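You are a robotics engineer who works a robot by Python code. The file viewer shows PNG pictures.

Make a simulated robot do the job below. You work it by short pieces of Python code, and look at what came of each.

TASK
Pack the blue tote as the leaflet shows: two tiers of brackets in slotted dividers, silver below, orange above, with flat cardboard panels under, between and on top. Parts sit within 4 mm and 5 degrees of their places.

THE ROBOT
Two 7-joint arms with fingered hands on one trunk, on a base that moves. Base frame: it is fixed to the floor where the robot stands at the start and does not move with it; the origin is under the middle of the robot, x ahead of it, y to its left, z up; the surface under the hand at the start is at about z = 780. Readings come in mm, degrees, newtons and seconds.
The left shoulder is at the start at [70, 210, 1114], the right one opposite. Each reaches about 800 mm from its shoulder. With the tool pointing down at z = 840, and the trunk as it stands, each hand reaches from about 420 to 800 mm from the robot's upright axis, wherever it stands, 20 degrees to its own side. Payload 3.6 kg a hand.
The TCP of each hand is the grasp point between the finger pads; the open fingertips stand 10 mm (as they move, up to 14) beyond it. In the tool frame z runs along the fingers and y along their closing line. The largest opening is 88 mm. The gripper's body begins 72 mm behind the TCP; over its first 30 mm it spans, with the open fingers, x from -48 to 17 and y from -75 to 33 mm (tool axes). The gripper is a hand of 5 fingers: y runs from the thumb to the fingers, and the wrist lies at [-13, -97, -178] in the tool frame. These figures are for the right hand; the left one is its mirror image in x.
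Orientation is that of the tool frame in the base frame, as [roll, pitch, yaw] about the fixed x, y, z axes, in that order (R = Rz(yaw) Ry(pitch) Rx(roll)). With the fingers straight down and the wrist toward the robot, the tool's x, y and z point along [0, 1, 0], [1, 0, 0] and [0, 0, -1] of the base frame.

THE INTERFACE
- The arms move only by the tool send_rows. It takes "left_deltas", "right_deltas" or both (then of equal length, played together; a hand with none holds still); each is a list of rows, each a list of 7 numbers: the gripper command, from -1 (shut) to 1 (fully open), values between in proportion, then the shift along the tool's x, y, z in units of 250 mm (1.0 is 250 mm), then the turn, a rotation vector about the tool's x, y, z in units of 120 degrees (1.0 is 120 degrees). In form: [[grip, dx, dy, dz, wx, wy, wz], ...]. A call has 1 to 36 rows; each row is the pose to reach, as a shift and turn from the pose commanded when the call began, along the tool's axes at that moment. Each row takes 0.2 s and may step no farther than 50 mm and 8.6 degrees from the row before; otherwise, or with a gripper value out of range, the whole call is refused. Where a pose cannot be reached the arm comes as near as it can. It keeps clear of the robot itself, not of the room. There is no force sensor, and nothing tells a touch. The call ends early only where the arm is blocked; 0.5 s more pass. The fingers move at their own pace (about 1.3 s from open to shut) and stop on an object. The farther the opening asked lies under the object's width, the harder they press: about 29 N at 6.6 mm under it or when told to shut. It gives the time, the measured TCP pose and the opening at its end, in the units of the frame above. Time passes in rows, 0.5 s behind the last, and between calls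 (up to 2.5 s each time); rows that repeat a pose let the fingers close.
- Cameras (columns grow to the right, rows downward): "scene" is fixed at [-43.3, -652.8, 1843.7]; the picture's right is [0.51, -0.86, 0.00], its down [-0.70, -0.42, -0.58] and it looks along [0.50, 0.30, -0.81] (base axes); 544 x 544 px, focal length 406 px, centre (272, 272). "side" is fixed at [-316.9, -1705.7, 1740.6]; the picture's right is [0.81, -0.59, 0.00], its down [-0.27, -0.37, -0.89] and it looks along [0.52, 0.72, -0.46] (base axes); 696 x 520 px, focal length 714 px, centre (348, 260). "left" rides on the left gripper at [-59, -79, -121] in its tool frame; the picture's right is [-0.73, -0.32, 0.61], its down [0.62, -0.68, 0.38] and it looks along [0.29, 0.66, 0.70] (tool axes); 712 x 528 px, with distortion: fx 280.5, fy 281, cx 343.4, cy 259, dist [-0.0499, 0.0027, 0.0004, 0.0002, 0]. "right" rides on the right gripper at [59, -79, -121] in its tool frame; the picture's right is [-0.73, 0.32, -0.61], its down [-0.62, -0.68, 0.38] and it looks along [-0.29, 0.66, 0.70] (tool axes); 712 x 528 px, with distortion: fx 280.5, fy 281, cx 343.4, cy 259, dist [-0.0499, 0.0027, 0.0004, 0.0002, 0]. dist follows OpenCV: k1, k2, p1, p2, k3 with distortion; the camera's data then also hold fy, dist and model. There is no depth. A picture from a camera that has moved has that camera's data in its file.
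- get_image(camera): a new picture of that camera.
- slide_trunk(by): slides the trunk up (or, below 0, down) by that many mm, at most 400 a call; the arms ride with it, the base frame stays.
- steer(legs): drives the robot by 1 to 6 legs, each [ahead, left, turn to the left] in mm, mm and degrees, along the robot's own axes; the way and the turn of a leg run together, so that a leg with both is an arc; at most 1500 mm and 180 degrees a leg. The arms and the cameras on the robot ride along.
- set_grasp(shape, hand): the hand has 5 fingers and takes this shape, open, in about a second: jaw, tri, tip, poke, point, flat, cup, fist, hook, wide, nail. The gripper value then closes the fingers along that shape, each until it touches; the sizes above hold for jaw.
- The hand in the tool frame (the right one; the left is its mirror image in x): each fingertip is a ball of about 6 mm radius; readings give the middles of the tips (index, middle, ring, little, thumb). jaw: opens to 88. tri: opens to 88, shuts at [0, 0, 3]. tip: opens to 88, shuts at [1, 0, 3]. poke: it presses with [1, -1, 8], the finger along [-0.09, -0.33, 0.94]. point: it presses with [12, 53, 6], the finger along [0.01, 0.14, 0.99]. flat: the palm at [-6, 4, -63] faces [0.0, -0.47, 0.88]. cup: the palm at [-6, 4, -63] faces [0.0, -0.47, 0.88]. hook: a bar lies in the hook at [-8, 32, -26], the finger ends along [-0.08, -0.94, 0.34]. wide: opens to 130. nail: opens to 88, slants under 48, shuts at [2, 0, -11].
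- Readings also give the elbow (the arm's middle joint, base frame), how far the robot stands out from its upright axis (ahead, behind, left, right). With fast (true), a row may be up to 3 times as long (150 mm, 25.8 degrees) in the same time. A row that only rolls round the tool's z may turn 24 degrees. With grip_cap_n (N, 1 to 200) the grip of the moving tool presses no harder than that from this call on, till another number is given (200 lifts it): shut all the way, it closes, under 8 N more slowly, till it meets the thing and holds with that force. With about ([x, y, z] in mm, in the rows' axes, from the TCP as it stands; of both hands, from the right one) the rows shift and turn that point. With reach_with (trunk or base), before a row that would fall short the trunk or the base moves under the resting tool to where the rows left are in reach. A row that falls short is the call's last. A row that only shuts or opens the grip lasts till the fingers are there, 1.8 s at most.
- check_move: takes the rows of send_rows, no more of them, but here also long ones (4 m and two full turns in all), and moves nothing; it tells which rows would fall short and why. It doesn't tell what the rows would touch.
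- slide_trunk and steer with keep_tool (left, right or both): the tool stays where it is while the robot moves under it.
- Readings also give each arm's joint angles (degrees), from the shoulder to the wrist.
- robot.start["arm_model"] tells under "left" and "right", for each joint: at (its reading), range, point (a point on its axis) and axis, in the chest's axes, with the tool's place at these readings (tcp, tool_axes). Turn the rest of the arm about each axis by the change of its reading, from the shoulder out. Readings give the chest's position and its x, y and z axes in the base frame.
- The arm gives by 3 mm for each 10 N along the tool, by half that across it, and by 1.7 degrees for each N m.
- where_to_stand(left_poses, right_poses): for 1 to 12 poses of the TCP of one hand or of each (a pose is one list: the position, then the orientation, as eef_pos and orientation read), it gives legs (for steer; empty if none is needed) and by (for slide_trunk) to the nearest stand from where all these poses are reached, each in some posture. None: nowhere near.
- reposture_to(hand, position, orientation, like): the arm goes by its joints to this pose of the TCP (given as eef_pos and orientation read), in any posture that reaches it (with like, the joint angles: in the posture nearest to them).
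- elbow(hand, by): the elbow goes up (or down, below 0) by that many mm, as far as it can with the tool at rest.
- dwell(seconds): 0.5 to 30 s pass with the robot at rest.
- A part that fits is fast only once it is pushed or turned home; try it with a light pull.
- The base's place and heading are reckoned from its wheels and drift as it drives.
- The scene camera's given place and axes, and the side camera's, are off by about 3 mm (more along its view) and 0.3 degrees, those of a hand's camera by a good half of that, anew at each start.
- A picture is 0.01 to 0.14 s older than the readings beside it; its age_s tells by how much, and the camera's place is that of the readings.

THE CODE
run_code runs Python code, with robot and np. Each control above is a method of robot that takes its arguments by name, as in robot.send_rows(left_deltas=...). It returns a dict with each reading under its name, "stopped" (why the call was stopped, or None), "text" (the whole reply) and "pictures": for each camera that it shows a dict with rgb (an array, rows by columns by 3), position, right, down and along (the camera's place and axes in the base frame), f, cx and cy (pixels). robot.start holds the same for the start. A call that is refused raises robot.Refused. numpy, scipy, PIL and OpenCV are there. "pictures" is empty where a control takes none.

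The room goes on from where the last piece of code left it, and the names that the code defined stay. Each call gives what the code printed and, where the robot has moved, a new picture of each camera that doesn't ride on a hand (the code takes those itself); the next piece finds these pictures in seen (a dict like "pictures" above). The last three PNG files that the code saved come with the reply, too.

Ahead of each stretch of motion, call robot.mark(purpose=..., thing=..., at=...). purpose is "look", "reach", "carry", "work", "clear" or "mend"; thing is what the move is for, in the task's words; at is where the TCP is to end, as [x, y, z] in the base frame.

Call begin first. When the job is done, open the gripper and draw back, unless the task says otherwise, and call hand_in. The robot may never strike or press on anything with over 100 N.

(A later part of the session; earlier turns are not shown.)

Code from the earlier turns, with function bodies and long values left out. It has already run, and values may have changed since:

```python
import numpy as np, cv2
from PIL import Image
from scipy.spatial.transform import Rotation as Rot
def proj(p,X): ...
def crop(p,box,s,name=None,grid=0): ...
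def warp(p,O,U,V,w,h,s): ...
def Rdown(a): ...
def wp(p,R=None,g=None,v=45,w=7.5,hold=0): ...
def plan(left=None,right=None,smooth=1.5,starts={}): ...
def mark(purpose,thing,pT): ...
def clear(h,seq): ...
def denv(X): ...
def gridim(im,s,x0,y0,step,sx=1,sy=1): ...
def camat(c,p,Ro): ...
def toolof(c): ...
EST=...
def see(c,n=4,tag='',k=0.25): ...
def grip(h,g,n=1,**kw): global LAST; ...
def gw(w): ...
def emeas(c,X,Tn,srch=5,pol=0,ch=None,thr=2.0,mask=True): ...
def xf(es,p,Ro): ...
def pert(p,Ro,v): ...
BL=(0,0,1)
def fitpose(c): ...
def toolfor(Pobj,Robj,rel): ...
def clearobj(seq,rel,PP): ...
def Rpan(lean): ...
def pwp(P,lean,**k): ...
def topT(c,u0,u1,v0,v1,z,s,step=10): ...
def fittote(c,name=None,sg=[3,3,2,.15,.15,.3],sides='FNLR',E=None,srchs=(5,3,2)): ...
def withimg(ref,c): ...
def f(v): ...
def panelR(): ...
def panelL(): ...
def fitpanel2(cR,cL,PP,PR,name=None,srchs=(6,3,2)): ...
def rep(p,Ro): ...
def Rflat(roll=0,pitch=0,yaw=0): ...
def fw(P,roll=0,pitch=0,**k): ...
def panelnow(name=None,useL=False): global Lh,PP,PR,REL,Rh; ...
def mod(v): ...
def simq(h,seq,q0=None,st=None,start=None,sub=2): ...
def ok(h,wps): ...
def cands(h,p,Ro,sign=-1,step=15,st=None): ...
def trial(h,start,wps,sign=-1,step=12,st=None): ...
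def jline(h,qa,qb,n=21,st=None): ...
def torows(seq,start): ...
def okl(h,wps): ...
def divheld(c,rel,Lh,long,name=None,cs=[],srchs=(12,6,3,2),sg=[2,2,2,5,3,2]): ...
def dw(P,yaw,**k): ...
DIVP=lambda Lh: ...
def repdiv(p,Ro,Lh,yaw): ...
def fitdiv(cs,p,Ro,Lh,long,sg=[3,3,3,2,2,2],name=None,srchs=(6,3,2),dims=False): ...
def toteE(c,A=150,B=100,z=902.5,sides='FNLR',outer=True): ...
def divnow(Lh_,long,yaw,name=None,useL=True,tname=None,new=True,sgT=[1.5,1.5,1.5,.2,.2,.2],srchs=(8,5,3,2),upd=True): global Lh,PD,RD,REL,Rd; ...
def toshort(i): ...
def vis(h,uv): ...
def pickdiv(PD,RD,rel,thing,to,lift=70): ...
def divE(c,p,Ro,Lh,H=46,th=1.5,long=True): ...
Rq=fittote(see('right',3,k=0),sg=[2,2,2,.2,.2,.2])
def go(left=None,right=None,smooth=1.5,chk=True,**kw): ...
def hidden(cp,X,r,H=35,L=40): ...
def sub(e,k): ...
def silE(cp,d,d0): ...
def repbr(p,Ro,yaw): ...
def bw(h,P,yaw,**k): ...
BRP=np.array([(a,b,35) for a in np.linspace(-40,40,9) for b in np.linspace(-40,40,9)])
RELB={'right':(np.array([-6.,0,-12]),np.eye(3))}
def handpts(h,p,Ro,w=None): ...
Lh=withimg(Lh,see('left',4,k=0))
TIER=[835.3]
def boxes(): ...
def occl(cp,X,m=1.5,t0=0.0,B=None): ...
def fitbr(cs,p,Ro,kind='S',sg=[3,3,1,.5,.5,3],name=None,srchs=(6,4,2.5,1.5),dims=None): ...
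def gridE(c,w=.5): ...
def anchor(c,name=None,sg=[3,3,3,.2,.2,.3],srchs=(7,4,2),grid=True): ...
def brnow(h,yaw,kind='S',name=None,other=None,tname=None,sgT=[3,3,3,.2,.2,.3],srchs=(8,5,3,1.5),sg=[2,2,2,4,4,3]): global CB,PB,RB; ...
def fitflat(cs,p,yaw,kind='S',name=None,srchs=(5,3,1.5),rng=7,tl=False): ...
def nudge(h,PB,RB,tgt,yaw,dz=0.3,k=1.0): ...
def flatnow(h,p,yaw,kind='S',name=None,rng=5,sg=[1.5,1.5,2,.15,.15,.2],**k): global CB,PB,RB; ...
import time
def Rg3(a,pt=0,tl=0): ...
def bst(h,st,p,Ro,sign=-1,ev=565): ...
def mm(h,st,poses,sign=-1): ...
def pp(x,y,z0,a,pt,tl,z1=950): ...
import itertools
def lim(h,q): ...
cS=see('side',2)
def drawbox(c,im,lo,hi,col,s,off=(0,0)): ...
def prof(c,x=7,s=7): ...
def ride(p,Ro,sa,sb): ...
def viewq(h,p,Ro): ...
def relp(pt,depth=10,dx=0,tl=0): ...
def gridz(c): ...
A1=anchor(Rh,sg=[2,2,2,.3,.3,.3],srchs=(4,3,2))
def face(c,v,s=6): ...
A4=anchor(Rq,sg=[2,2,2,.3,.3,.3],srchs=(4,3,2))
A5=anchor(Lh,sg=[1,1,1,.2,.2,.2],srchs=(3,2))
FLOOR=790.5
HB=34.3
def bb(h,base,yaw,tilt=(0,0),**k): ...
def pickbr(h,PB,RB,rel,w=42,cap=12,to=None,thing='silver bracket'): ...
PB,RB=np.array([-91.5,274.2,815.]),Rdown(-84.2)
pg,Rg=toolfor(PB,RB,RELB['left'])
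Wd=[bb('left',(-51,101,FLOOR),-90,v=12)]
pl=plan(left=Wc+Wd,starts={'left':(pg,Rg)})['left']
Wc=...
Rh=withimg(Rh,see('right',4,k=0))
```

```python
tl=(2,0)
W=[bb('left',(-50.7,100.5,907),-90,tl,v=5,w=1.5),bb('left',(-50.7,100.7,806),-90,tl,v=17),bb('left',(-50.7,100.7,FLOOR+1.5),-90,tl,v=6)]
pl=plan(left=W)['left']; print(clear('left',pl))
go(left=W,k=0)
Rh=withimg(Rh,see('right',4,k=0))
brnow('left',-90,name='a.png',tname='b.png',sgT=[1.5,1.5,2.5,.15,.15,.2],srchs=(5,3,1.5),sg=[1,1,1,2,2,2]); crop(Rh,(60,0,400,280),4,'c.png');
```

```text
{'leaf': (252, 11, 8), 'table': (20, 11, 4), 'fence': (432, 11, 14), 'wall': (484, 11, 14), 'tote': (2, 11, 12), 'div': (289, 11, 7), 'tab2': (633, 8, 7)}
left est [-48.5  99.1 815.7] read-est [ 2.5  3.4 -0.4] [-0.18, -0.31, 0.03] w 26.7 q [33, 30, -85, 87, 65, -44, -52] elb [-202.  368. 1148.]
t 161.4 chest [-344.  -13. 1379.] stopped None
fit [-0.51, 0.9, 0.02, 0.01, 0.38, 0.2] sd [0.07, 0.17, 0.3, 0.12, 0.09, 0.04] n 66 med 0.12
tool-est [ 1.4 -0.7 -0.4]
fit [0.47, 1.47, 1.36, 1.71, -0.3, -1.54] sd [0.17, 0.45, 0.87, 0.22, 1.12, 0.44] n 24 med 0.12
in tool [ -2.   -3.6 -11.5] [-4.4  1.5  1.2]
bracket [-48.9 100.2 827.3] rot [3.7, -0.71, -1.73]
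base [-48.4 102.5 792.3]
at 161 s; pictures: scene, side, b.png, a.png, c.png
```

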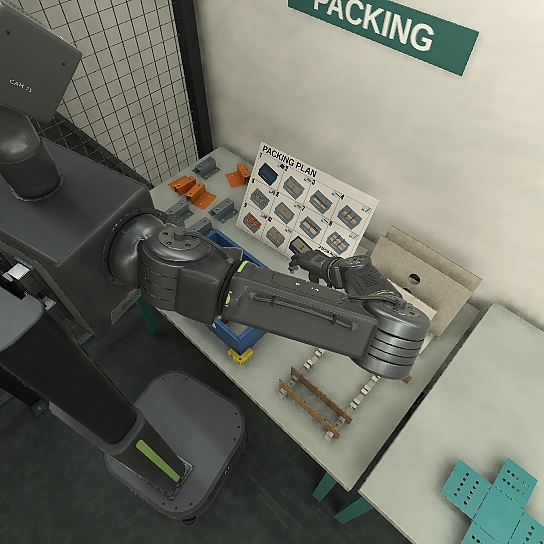

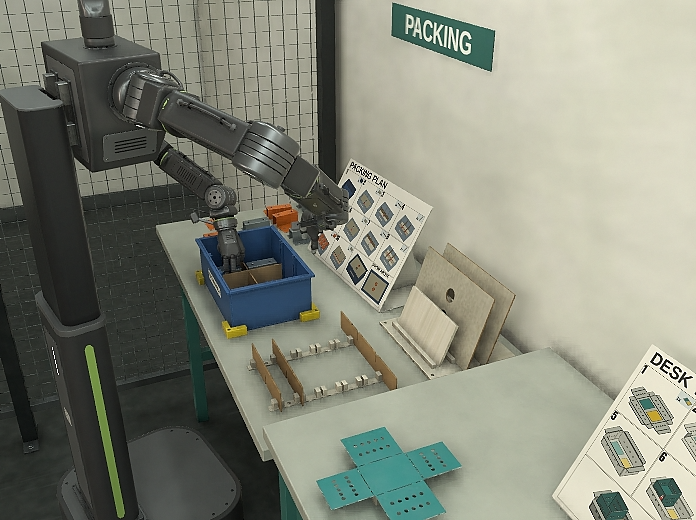

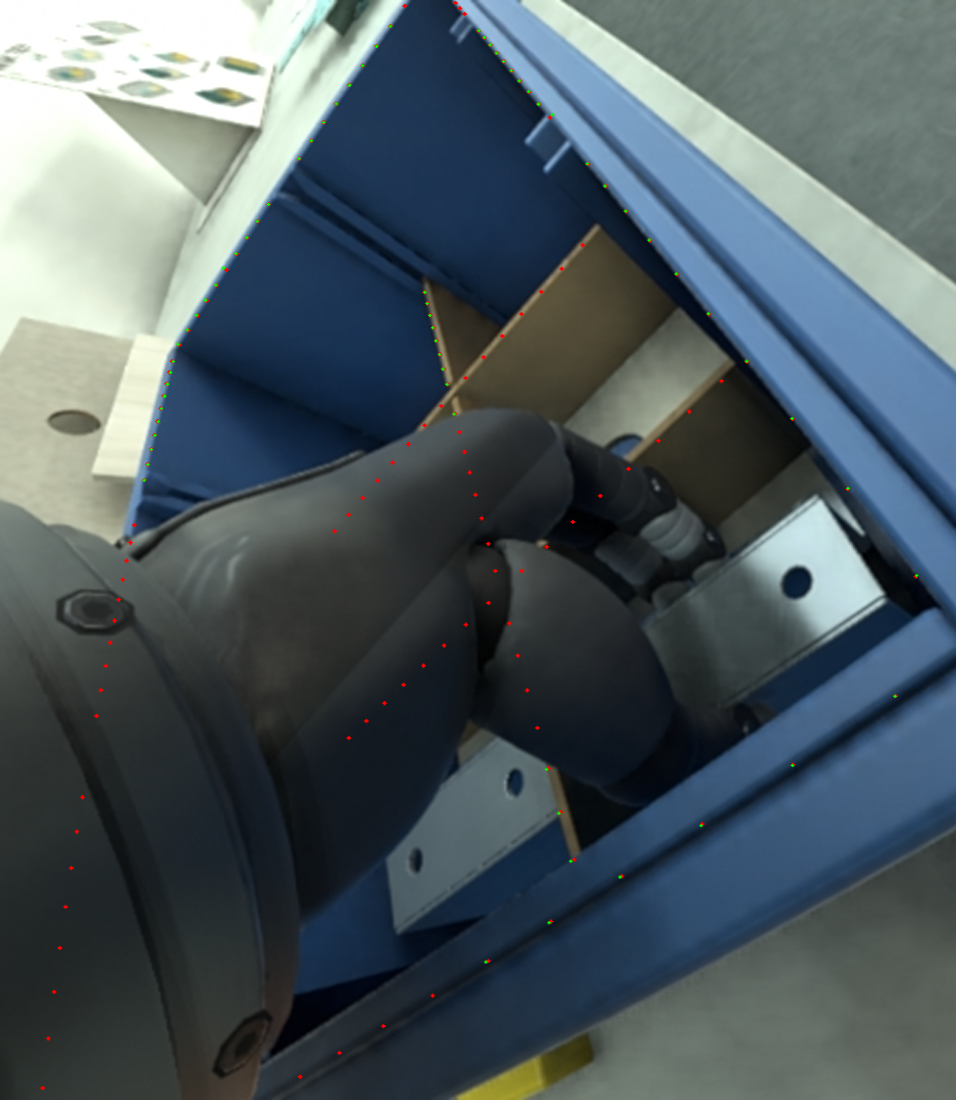

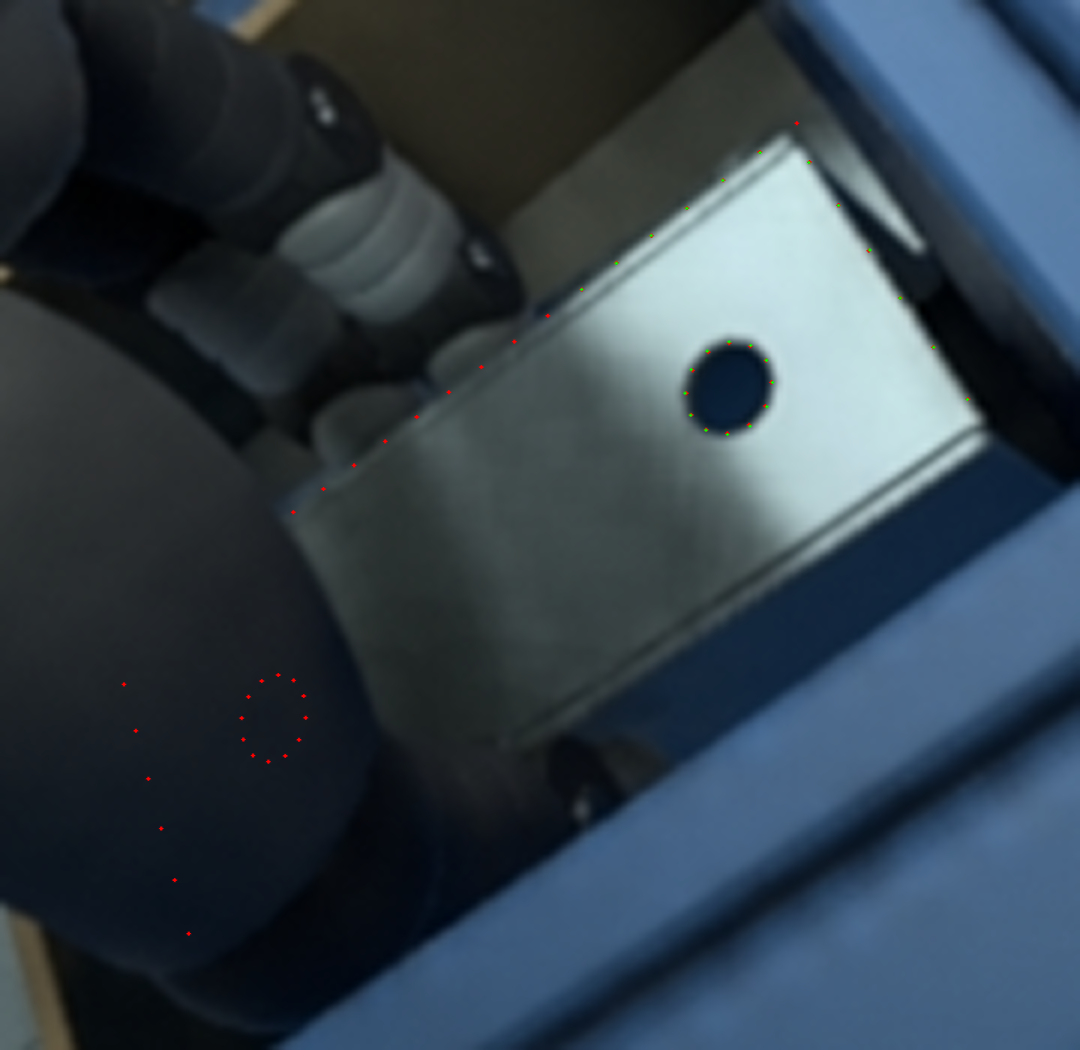

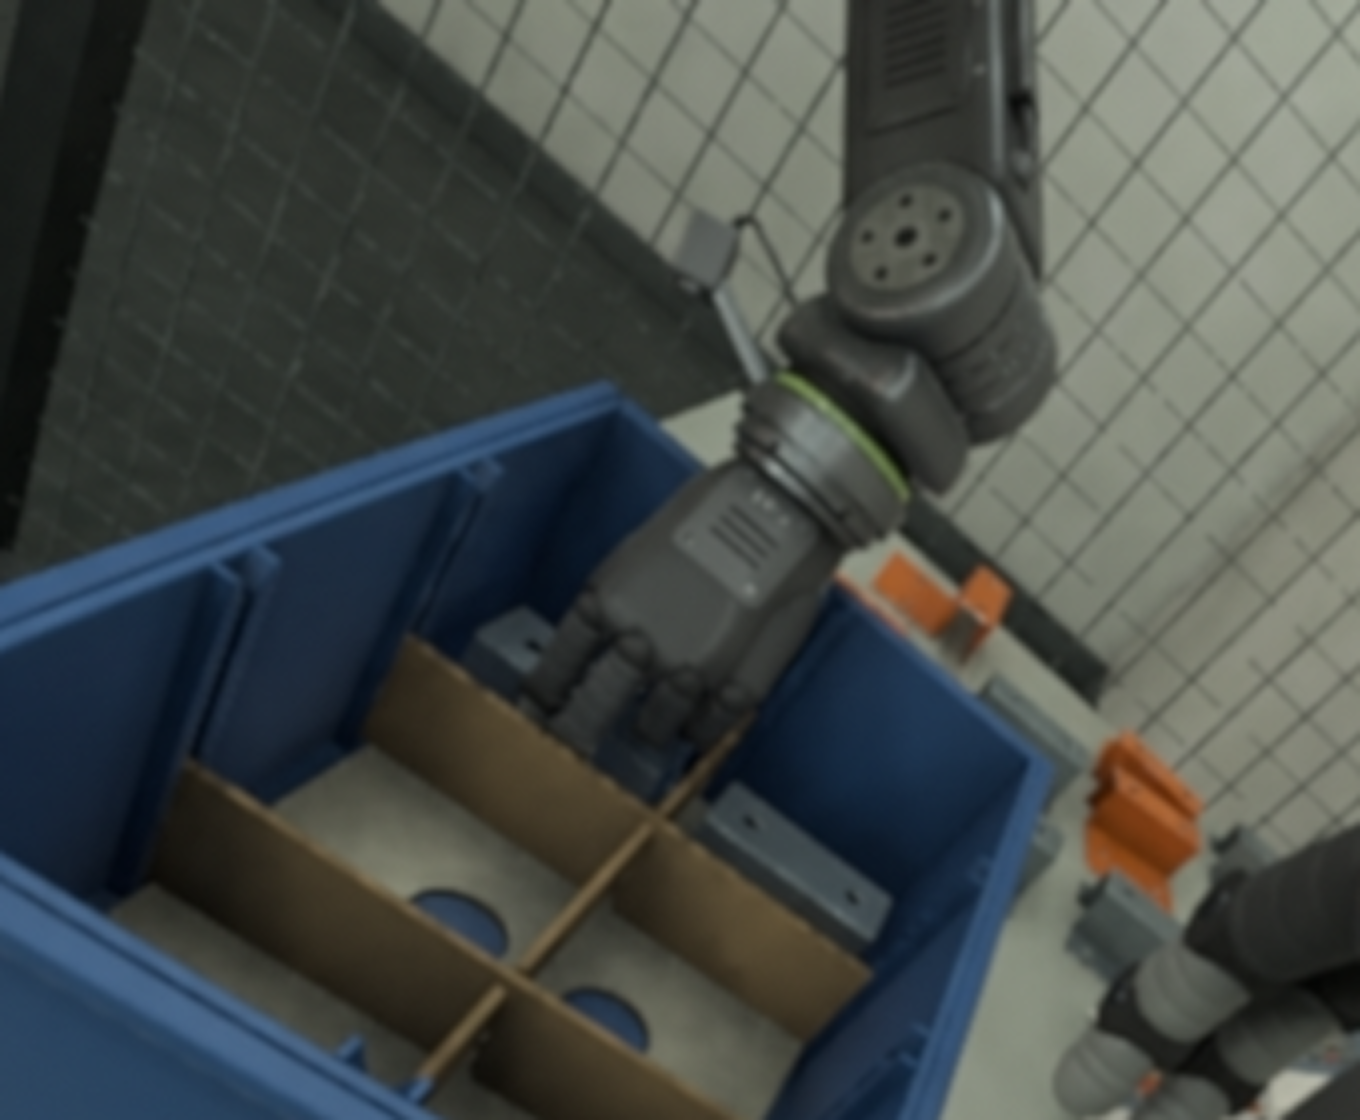

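```python
c0=see('left',4,k=0); c0=camat(c0,*c0['rep'])
CB=anchor(c0,'b.png',sg=[1.5,1.5,2,.15,.15,.2],srchs=(8,5,3,2)); t,Rt=toolof(CB); print(t,t-c0['rep'][0]); EST['left']=(t,Rt)
rel=(np.array([-2.4,-1.9,-10.4]),Rot.from_rotvec(np.radians([-6.1,1.1,-.3])).as_matrix())
PB,RB=fitbr([CB],t+Rt@rel[0],Rt@rel[1],sg=[1,1,.7,1,1,1.5],name='a.png',srchs=(4,3,1.5)); repbr(PB,RB,-90); print('base',PB+RB@[0,0,HB])
print(proj(Rh,np.array([PB+RB@[-25,0,0]])))
Image.fromarray(np.hstack([topT(CB,-110,10,40,160,825.5,6),topT(Rh,-110,10,40,160,825.5,6)])).save('c.png')
```

```text
fit [2.38, 1.4, -0.84, 0.09, -0.04, 0.18] sd [0.07, 0.17, 0.22, 0.09, 0.06, 0.04] n 77 med 0.13
[-47.1 101.5 814.9] [-2.1 -1.4  0.7]
fit [0.48, 1.43, 1.17, 1.71, -0.16, -1.53] sd [0.17, 0.47, 0.92, 0.23, 0.82, 0.43] n 24 med 0.13
bracket [-48.9 103.4 826.7] rot [3.49, -0.55, -1.75]
base [-48.5 105.4 792.5]
[[193.  160.7]]
at 161 s; pictures: b.png, a.png, c.png
```

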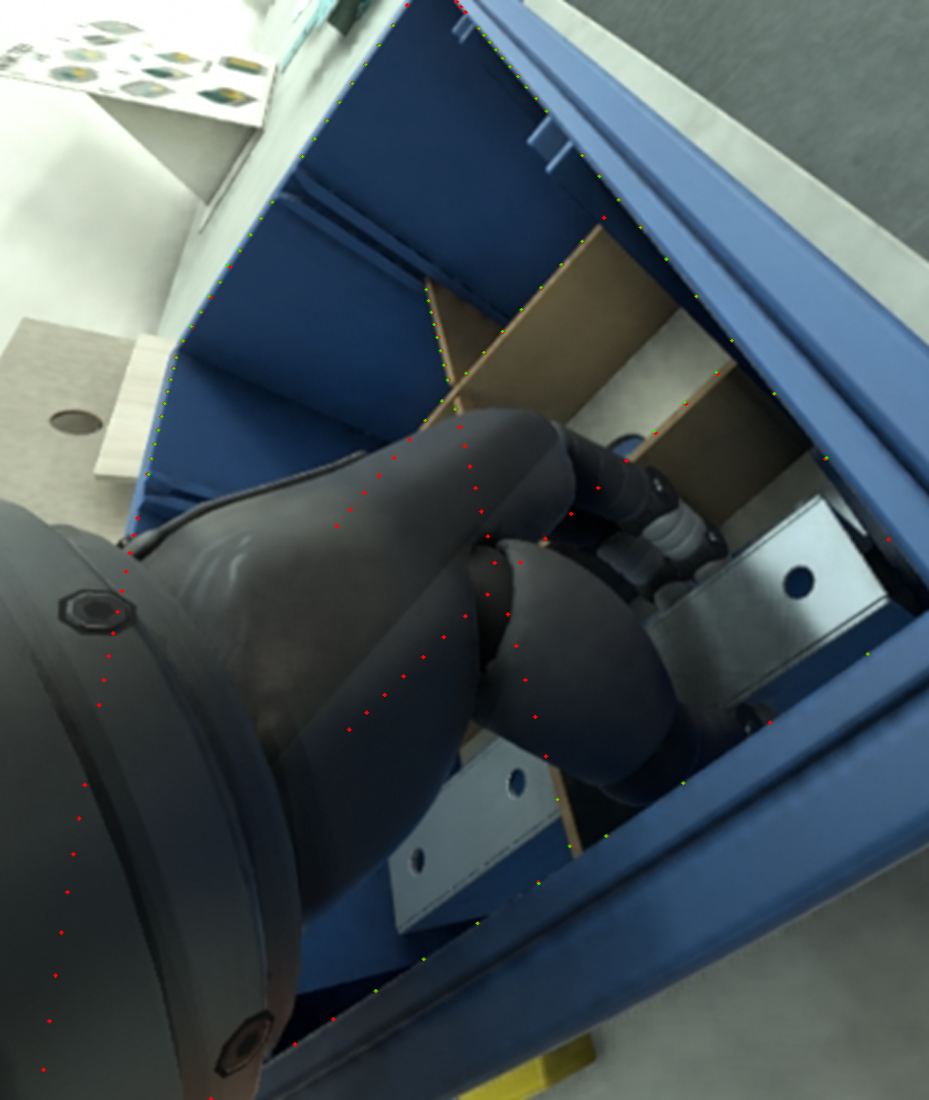

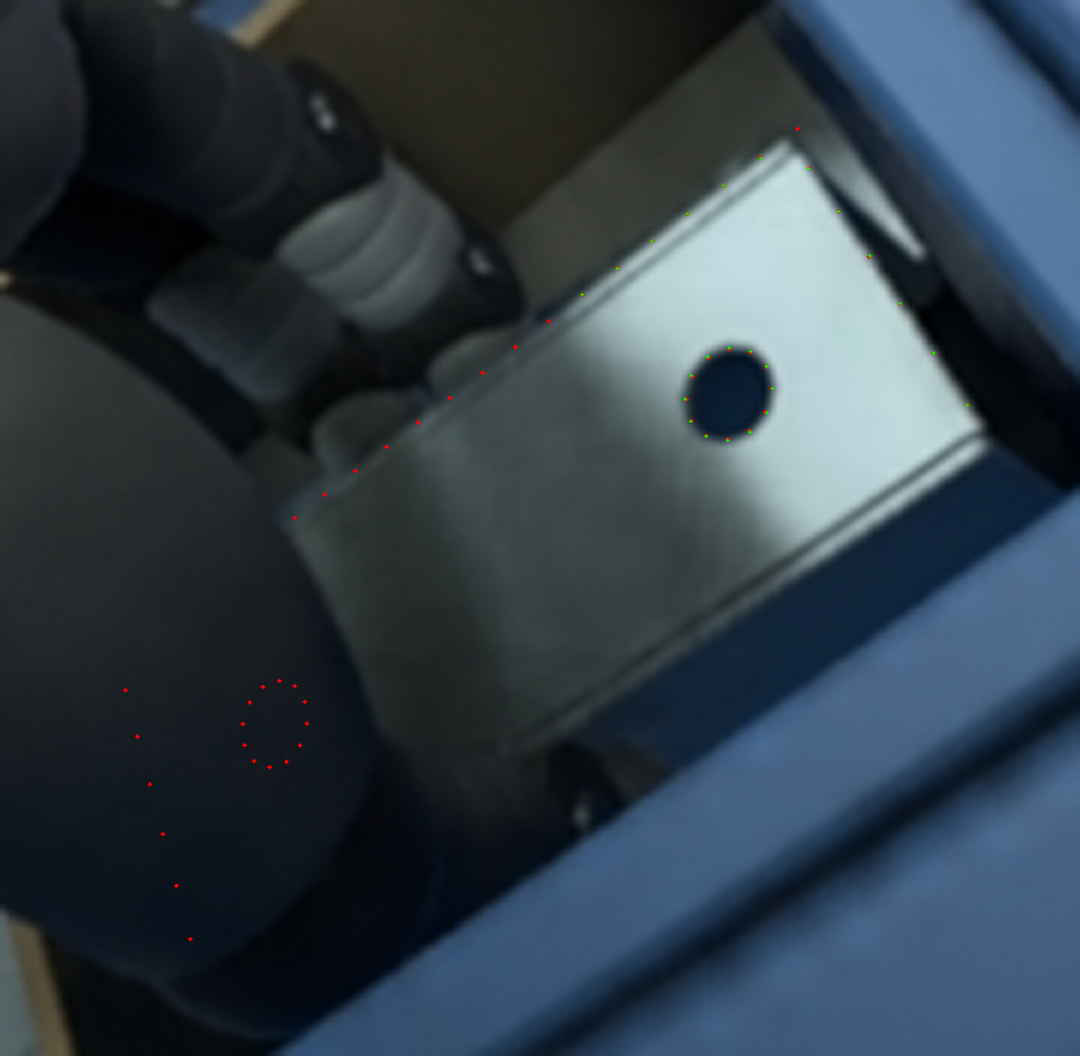

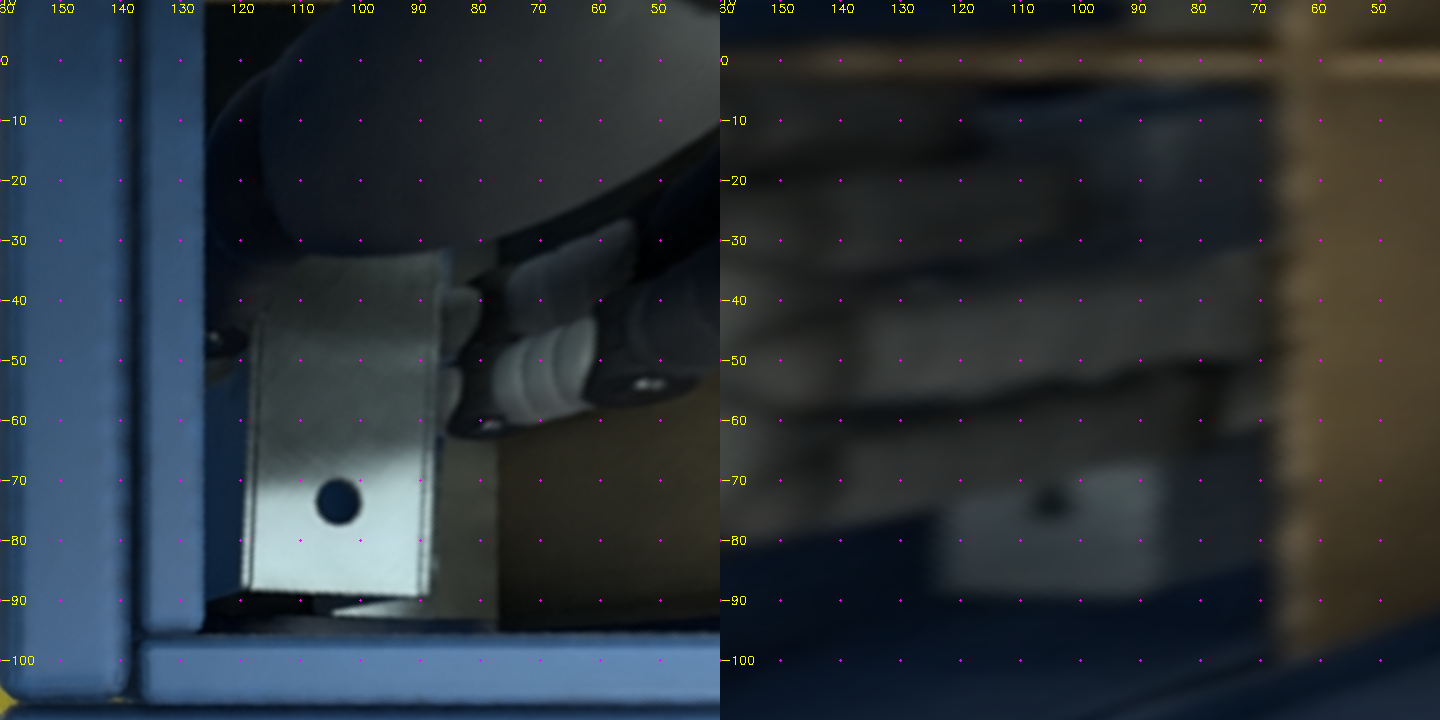

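```python
RELB['left']=(Rt.T@(PB-t),Rt.T@RB)
def anchornow(h,name=None,sg=[2,2,2,.15,.15,.2]):
    c0=see(h,4,k=0.6); c=anchor(c0,name,sg=sg,srchs=(8,5,3,2)); t,Rt=toolof(c); print('tool',np.round(t,1),'minus read',np.round(t-c0['rep'][0],1)); EST[h]=(t,Rt); return c
def brnow(h,yaw,kind='S',name=None,other=None,tname=None,sgT=[3,3,3,.2,.2,.3],srchs=(8,5,3,1.5),sg=[2,2,2,4,4,3]):
    global CB,PB,RB
    CB=anchornow(h,tname,sgT); t,Rt=EST[h]
    rel=RELB[h]; PB,RB=fitbr([CB]+(other or []),t+Rt@rel[0],Rt@rel[1],kind,sg=sg,name=name,srchs=srchs)
    RELB[h]=(Rt.T@(PB-t),Rt.T@RB); print('in tool',np.round(RELB[h][0],1),np.round(np.degrees(Rot.from_matrix(RELB[h][1]).as_rotvec()),1)); repbr(PB,RB,yaw); print('base',PB+RB@[0,0,HB])
def flatnow(h,p,yaw,kind='S',name=None,rng=5,sg=[2,2,2,.15,.15,.2],other=[],tname=None,**k):
    global CB,PB,RB
    CB=anchornow(h,tname,sg); PB,RB=fitflat([CB]+other,p,yaw,kind,name=name,rng=rng,**k); repbr(PB,RB,yaw)
go(left=[bb('left',(-49.3,104,794),-90.8,(2.5,0),v=2,w=1.5),bb('left',(-50.7,101.2,793),-90,(1.2,0),v=2.5,w=1.5),bb('left',(-50.7,101.2,FLOOR+.7),-90,(1.2,0),v=2)],k=0,smooth=0.7)
Rh=withimg(Rh,see('right',4,k=0))
brnow('left',-90,name='a.png',tname='b.png',sgT=[2,2,2,.15,.15,.2],srchs=(4,3,1.5),sg=[1,1,.7,1,1,1.5])
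Image.fromarray(np.hstack([topT(CB,-110,10,40,160,825.5,6),topT(Rh,-110,10,40,160,825.5,6)])).save('c.png')
```

```text
left est [-49.   98.2 813.8] read-est [0.2 1.3 1.3] [0.19, 0.2, 0.61] w 25.4 q [32, 31, -84, 86, 67, -43, -52] elb [-206.  369. 1143.]
t 162.5 chest [-345.  -13. 1380.] stopped None
fit [1.42, 0.92, -0.92, -0.69, -0.25, 0.23] sd [0.1, 0.24, 0.38, 0.15, 0.08, 0.04] n 66 med 0.1
tool [-50.   98.  816.8] minus read [-1.7  0.6  1.8]
fit [-0.84, -0.12, 0.34, -0.54, 0.02, 0.11] sd [0.23, 0.65, 0.83, 1.39, 0.96, 1.31] n 12 med 0.13
in tool [ -2.8  -3.4 -11.7] [-4.9  1.3  1.1]
bracket [-52.5 100.  828.9] rot [1.47, 0.39, 0.19]
base [-52.7 100.9 794.6]
at 163 s; pictures: scene, side, b.png, a.png, c.png
```

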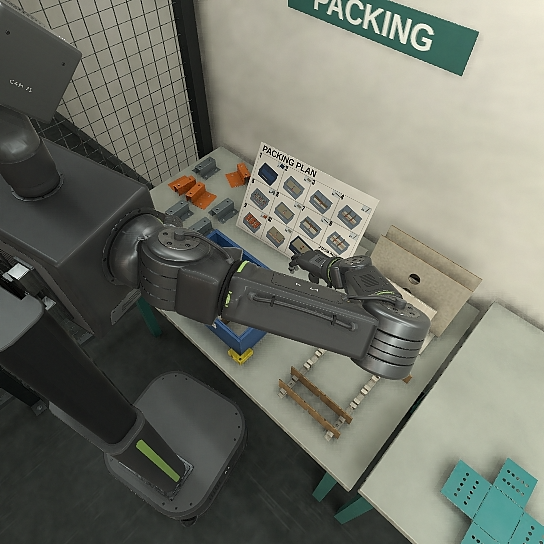

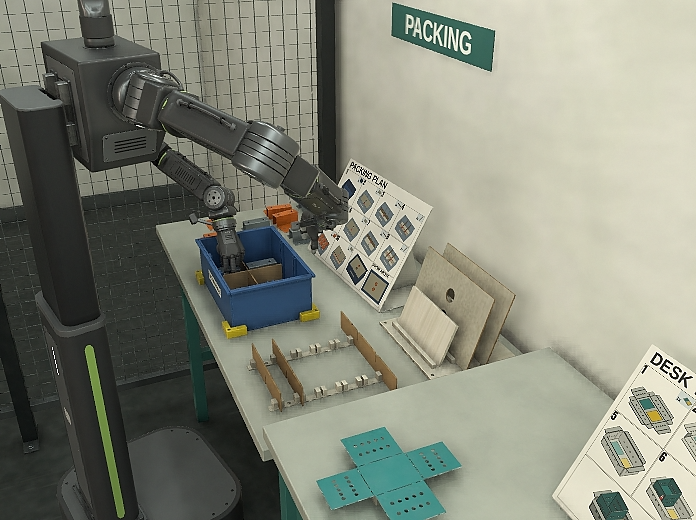

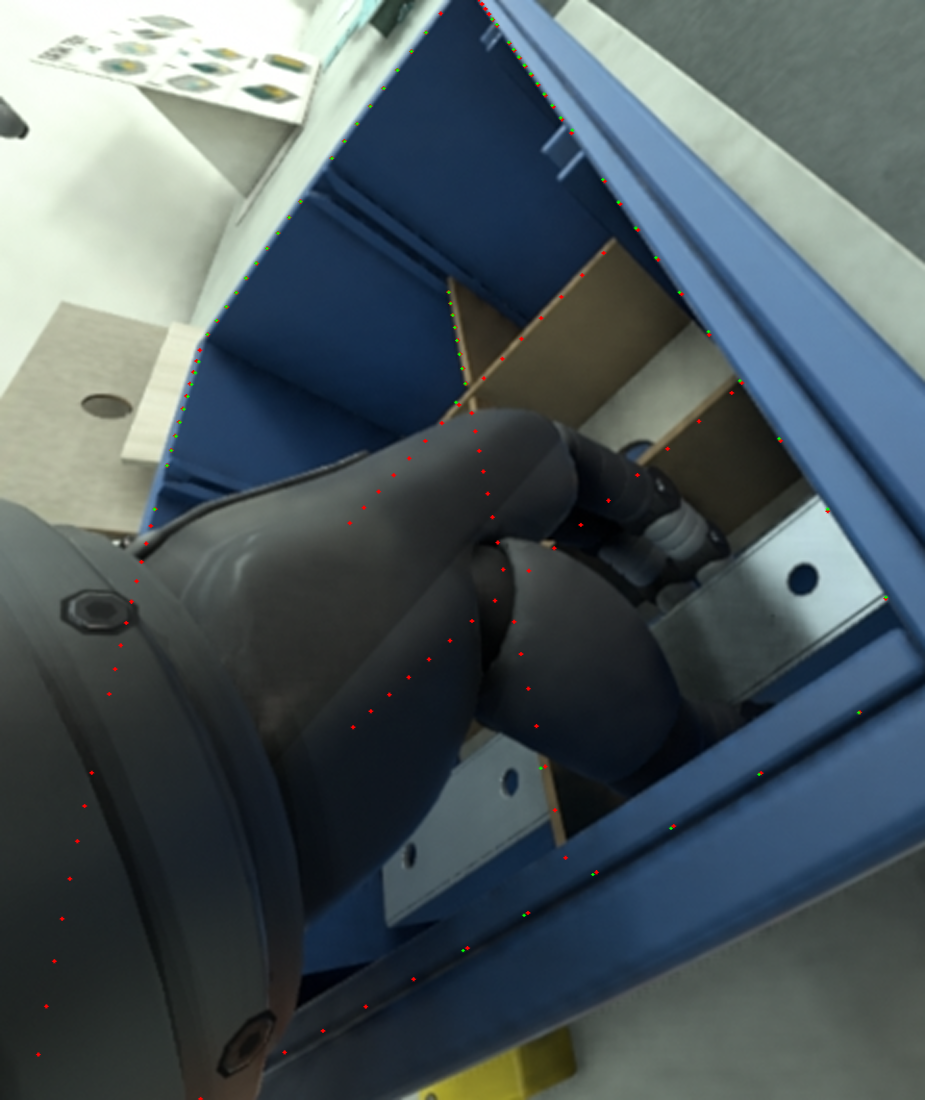

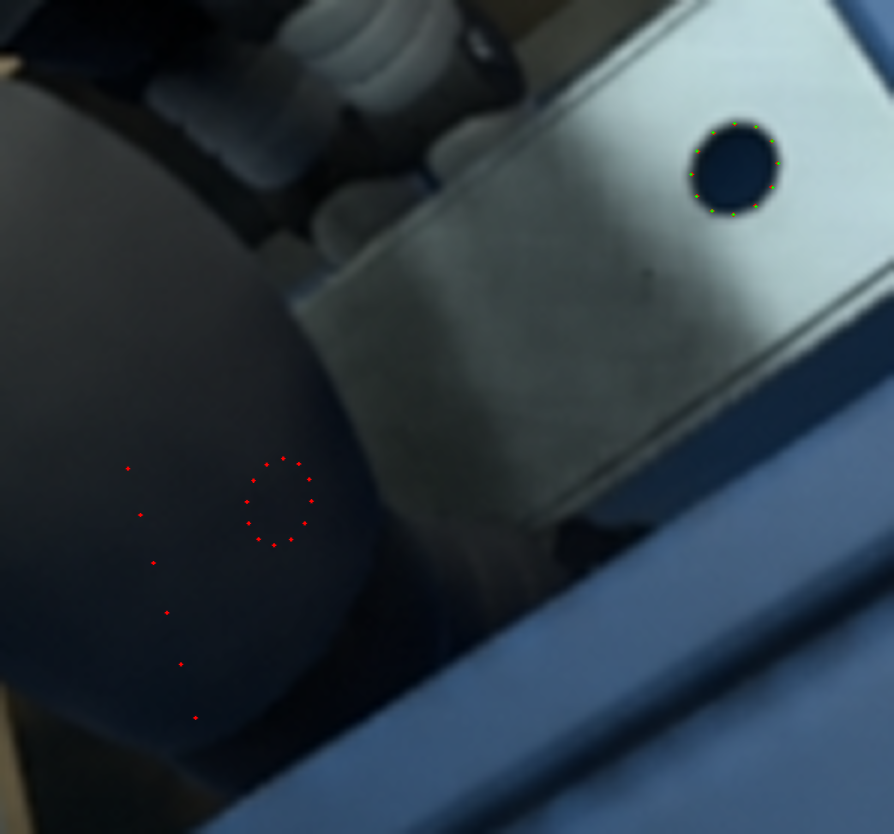

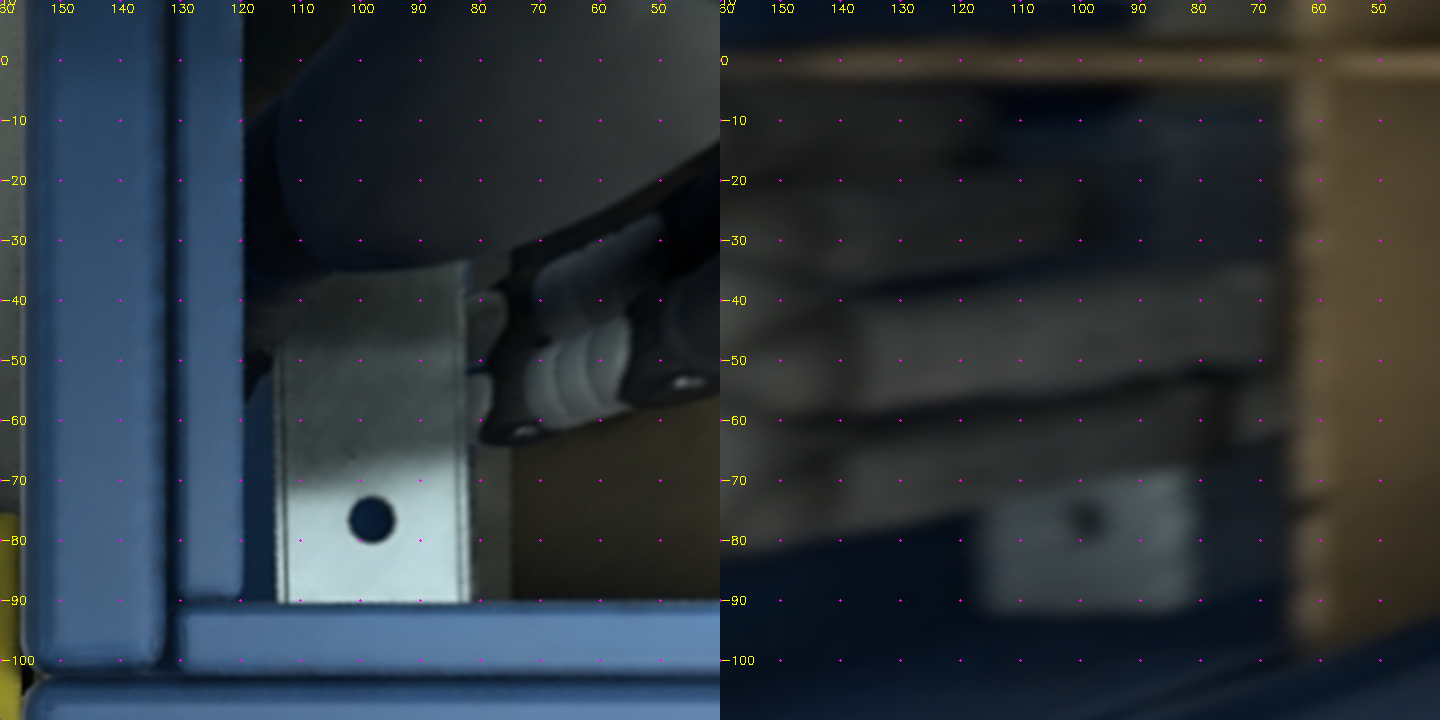

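```python
import io,contextlib
def escore(c,E):
    n=0
    for e in xf(E,np.array([0,0,902.5]),np.eye(3)):
        m=emeas(c,e['X'],(e['tg'],e['ow']),**{**dict(srch=1.5),**{k:x for k,x in e['o'].items() if k!='w'}})
        if m:
            r=((proj(c,e['X'][[a[0] for a in m]])-np.array([a[1] for a in m]))*np.array([a[2] for a in m])).sum(1); n+=np.exp(-(r/.7)**2).sum()
    return n
def anchor(c,name=None,sg=[3,3,3,.2,.2,.3],srchs=(7,4,2),grid=True,multi=True):
    E=toteE(c,150,100,0)+(gridE(c) if grid else [])
    for e in E:
        if 'pol' not in e['o']: e['o']=dict(pol=-1,ch=BL,thr=3,w=.7)
    starts=[np.zeros(3)]
    if multi:
        g=[(escore(dict(c,position=c['position']+d),E),tuple(d)) for d in np.array(list(itertools.product((-3,-1.5,0,1.5,3),(-3,-1.5,0,1.5,3),(-2,0,2))))]
        starts+=[np.array(d) for s,d in sorted(g)[::-1][:2]]
    o=[]
    for i,d in enumerate(starts):
        with contextlib.redirect_stdout(io.StringIO()): q=fittote(dict(c,position=c['position']+d),None,sg=sg,E=E,srchs=srchs if i==0 else (3,2))
        o.append((escore(q,E),q))
    s,q=max(o,key=lambda a:a[0]); print('anchor scores',[int(a[0]) for a in o],'shift',np.round(q['position']-c['position'],1))
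    if name:
        with contextlib.redirect_stdout(io.StringIO()): fittote(q,name,sg=[.01]*3+[.001]*3,E=E,srchs=(2,))
    return q
t0=time.time(); c0=see('left',4,k=0); c0=camat(c0,*c0['rep']); CB=anchor(c0,'b.png',sg=[2,2,2,.15,.15,.2]); print(time.time()-t0,toolof(CB)[0]); EST['left']=toolof(CB)
Rh=anchor(Rh,'a.png',sg=[1,1,1,.15,.15,.15],multi=False,srchs=(3,2))
Image.fromarray(np.hstack([topT(CB,-110,10,40,160,825.5,6),topT(Rh,-110,10,40,160,825.5,6)])).save('c.png')
```

```text
anchor scores [61, 61, 61] shift [-0.6  3.8 -0.1]
12.955818891525269 [-49.5 100.8 814.8]
anchor scores [130] shift [-1.5  2.5  0.2]
at 163 s; pictures: b.png, a.png, c.png
```

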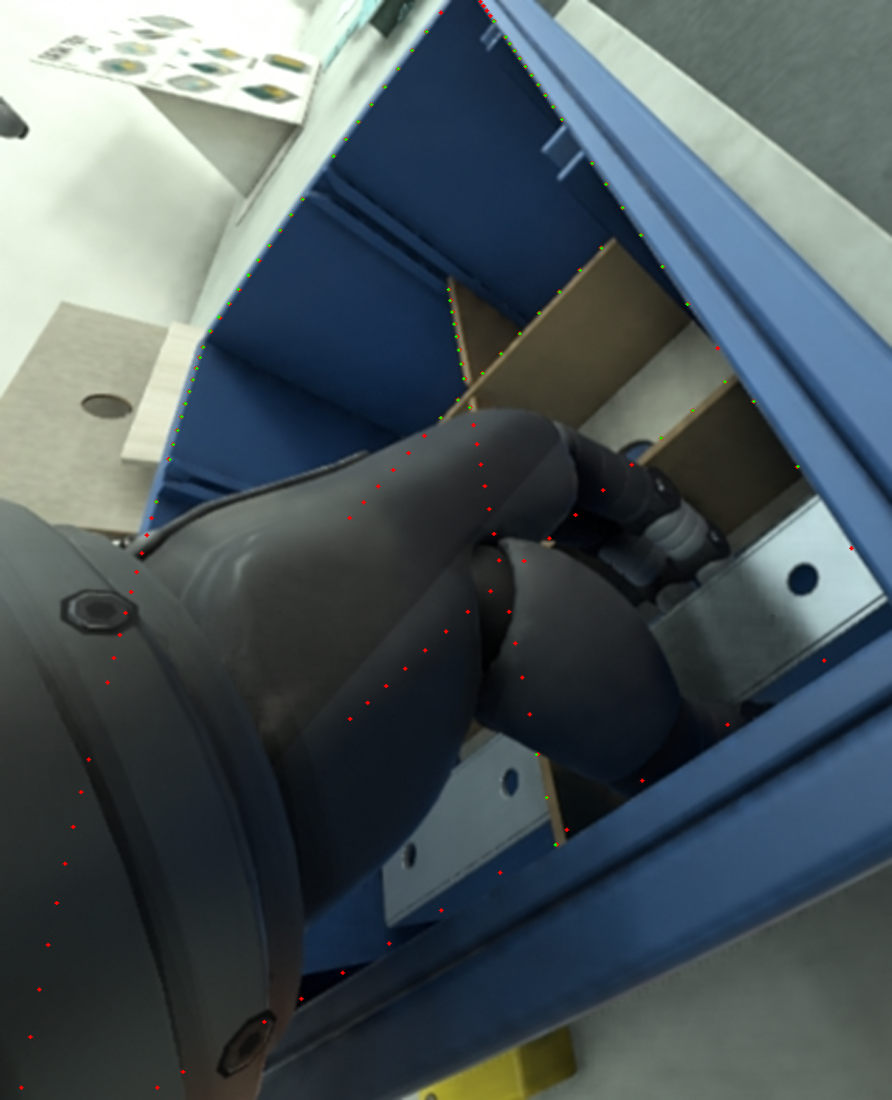

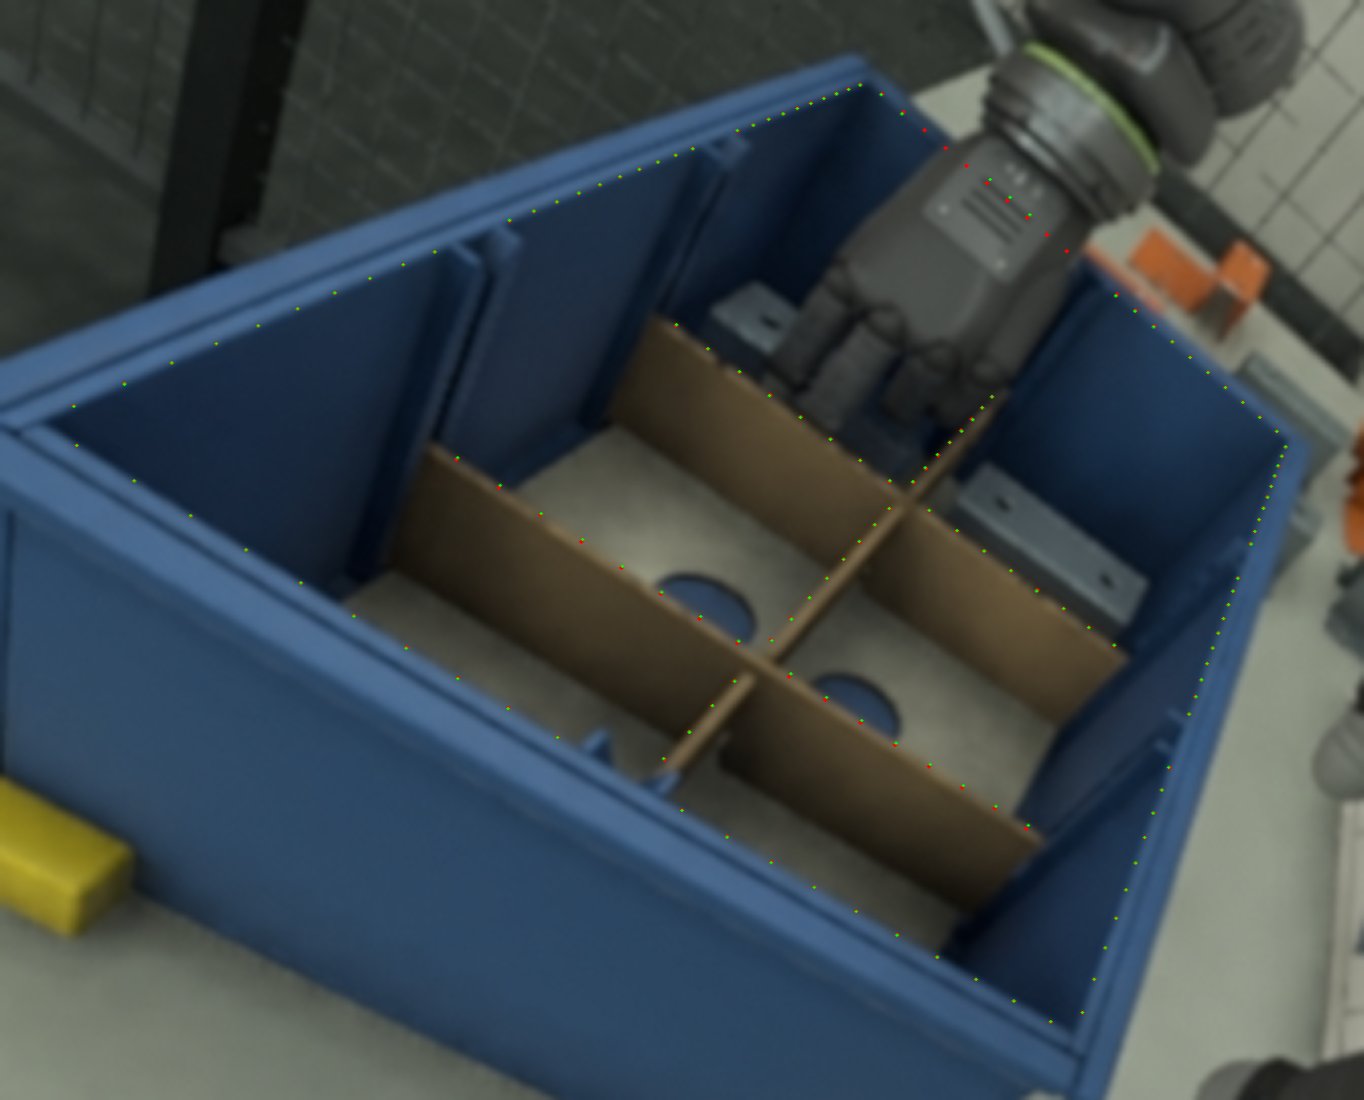

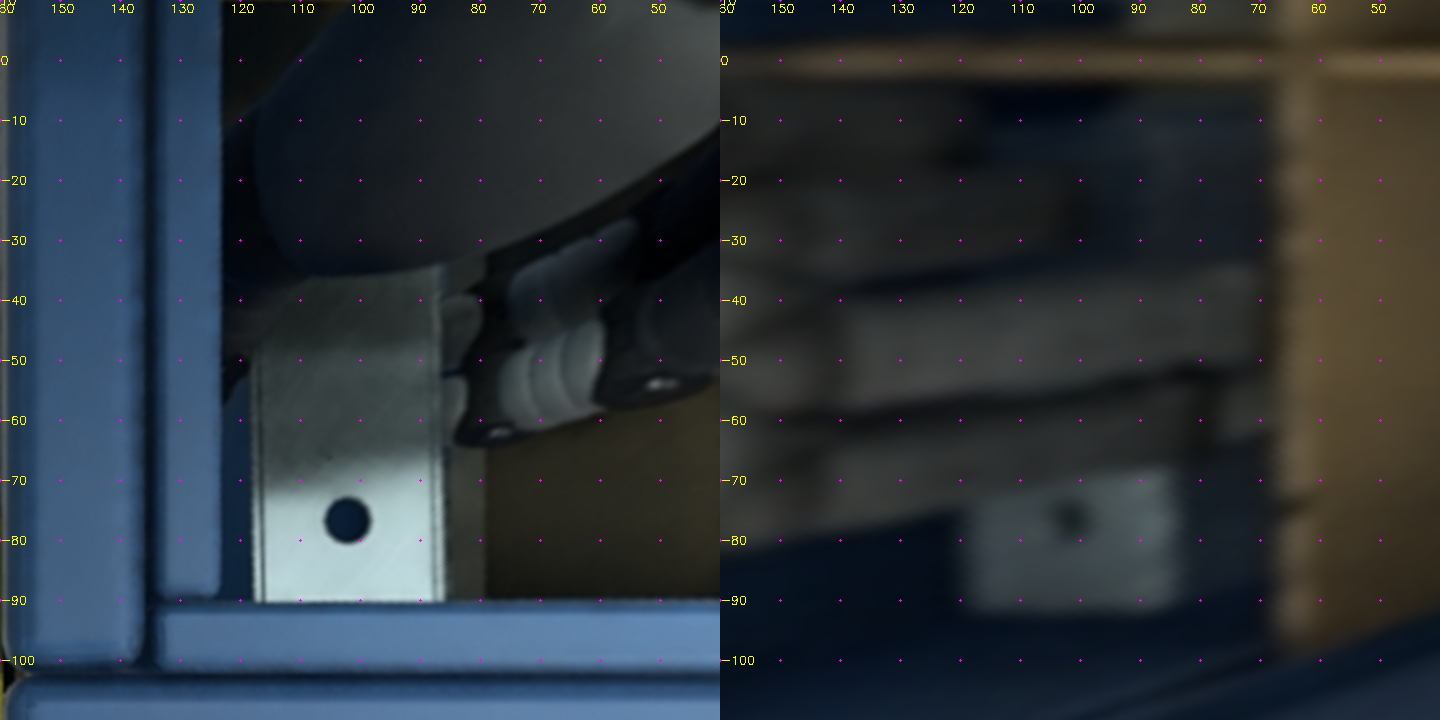

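```python
def shift(a,b,box):
    x0,y0,x1,y1=box; A=a['f32'][y0:y1,x0:x1].mean(2).astype(np.float32); B=b['f32'][y0:y1,x0:x1].mean(2).astype(np.float32)
    M=np.eye(2,3,dtype=np.float32)
    try: cv2.findTransformECC(A,B,M,cv2.MOTION_TRANSLATION,(3,100,1e-5),None,3); return np.round(M[:,2],2)
    except Exception as e: return None
for n,X in dict(nearright=(-100,-150,902),farright=(100,-150,902),farleft=(100,150,902),nearleft=(-105,120,902),cross=(0,-50,837),yellow=(-105,-165,795),O5=(57,503,810),SC=(245,290,810)).items():
    u=proj(Rh,np.array([X],float))[0].astype(int); print(n,u,shift(A1,Rh,(max(0,u[0]-14),u[1]-14,u[0]+14,u[1]+14)))
Image.fromarray(np.hstack([A1['rgb'][0:400,0:360],Rh['rgb'][0:400,0:360]])).resize((1440,800),Image.BICUBIC).save('a.png')
Image.fromarray(cS['rgb'][210:350,180:340]).resize((1280,1120),Image.BICUBIC).save('b.png')
Image.fromarray(see('side',4)['rgb'][190:330,180:340]).resize((1280,1120),Image.BICUBIC).save('b.png')
```

```text
nearright [  8 185] [-3.1  2.9]
farright [263 336] [0.1 2.6]
farleft [316 190] [-0.3  0.2]
nearleft [200 102] [-3.1  0.6]
cross [186 245] [-0.6  1.6]
yellow [-20 281] [-0.5  0.8]
O5 [303 149] [0. 0.]
SC [346 230] [-0.1  0.1]
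at 163 s; pictures: a.png, b.png
```

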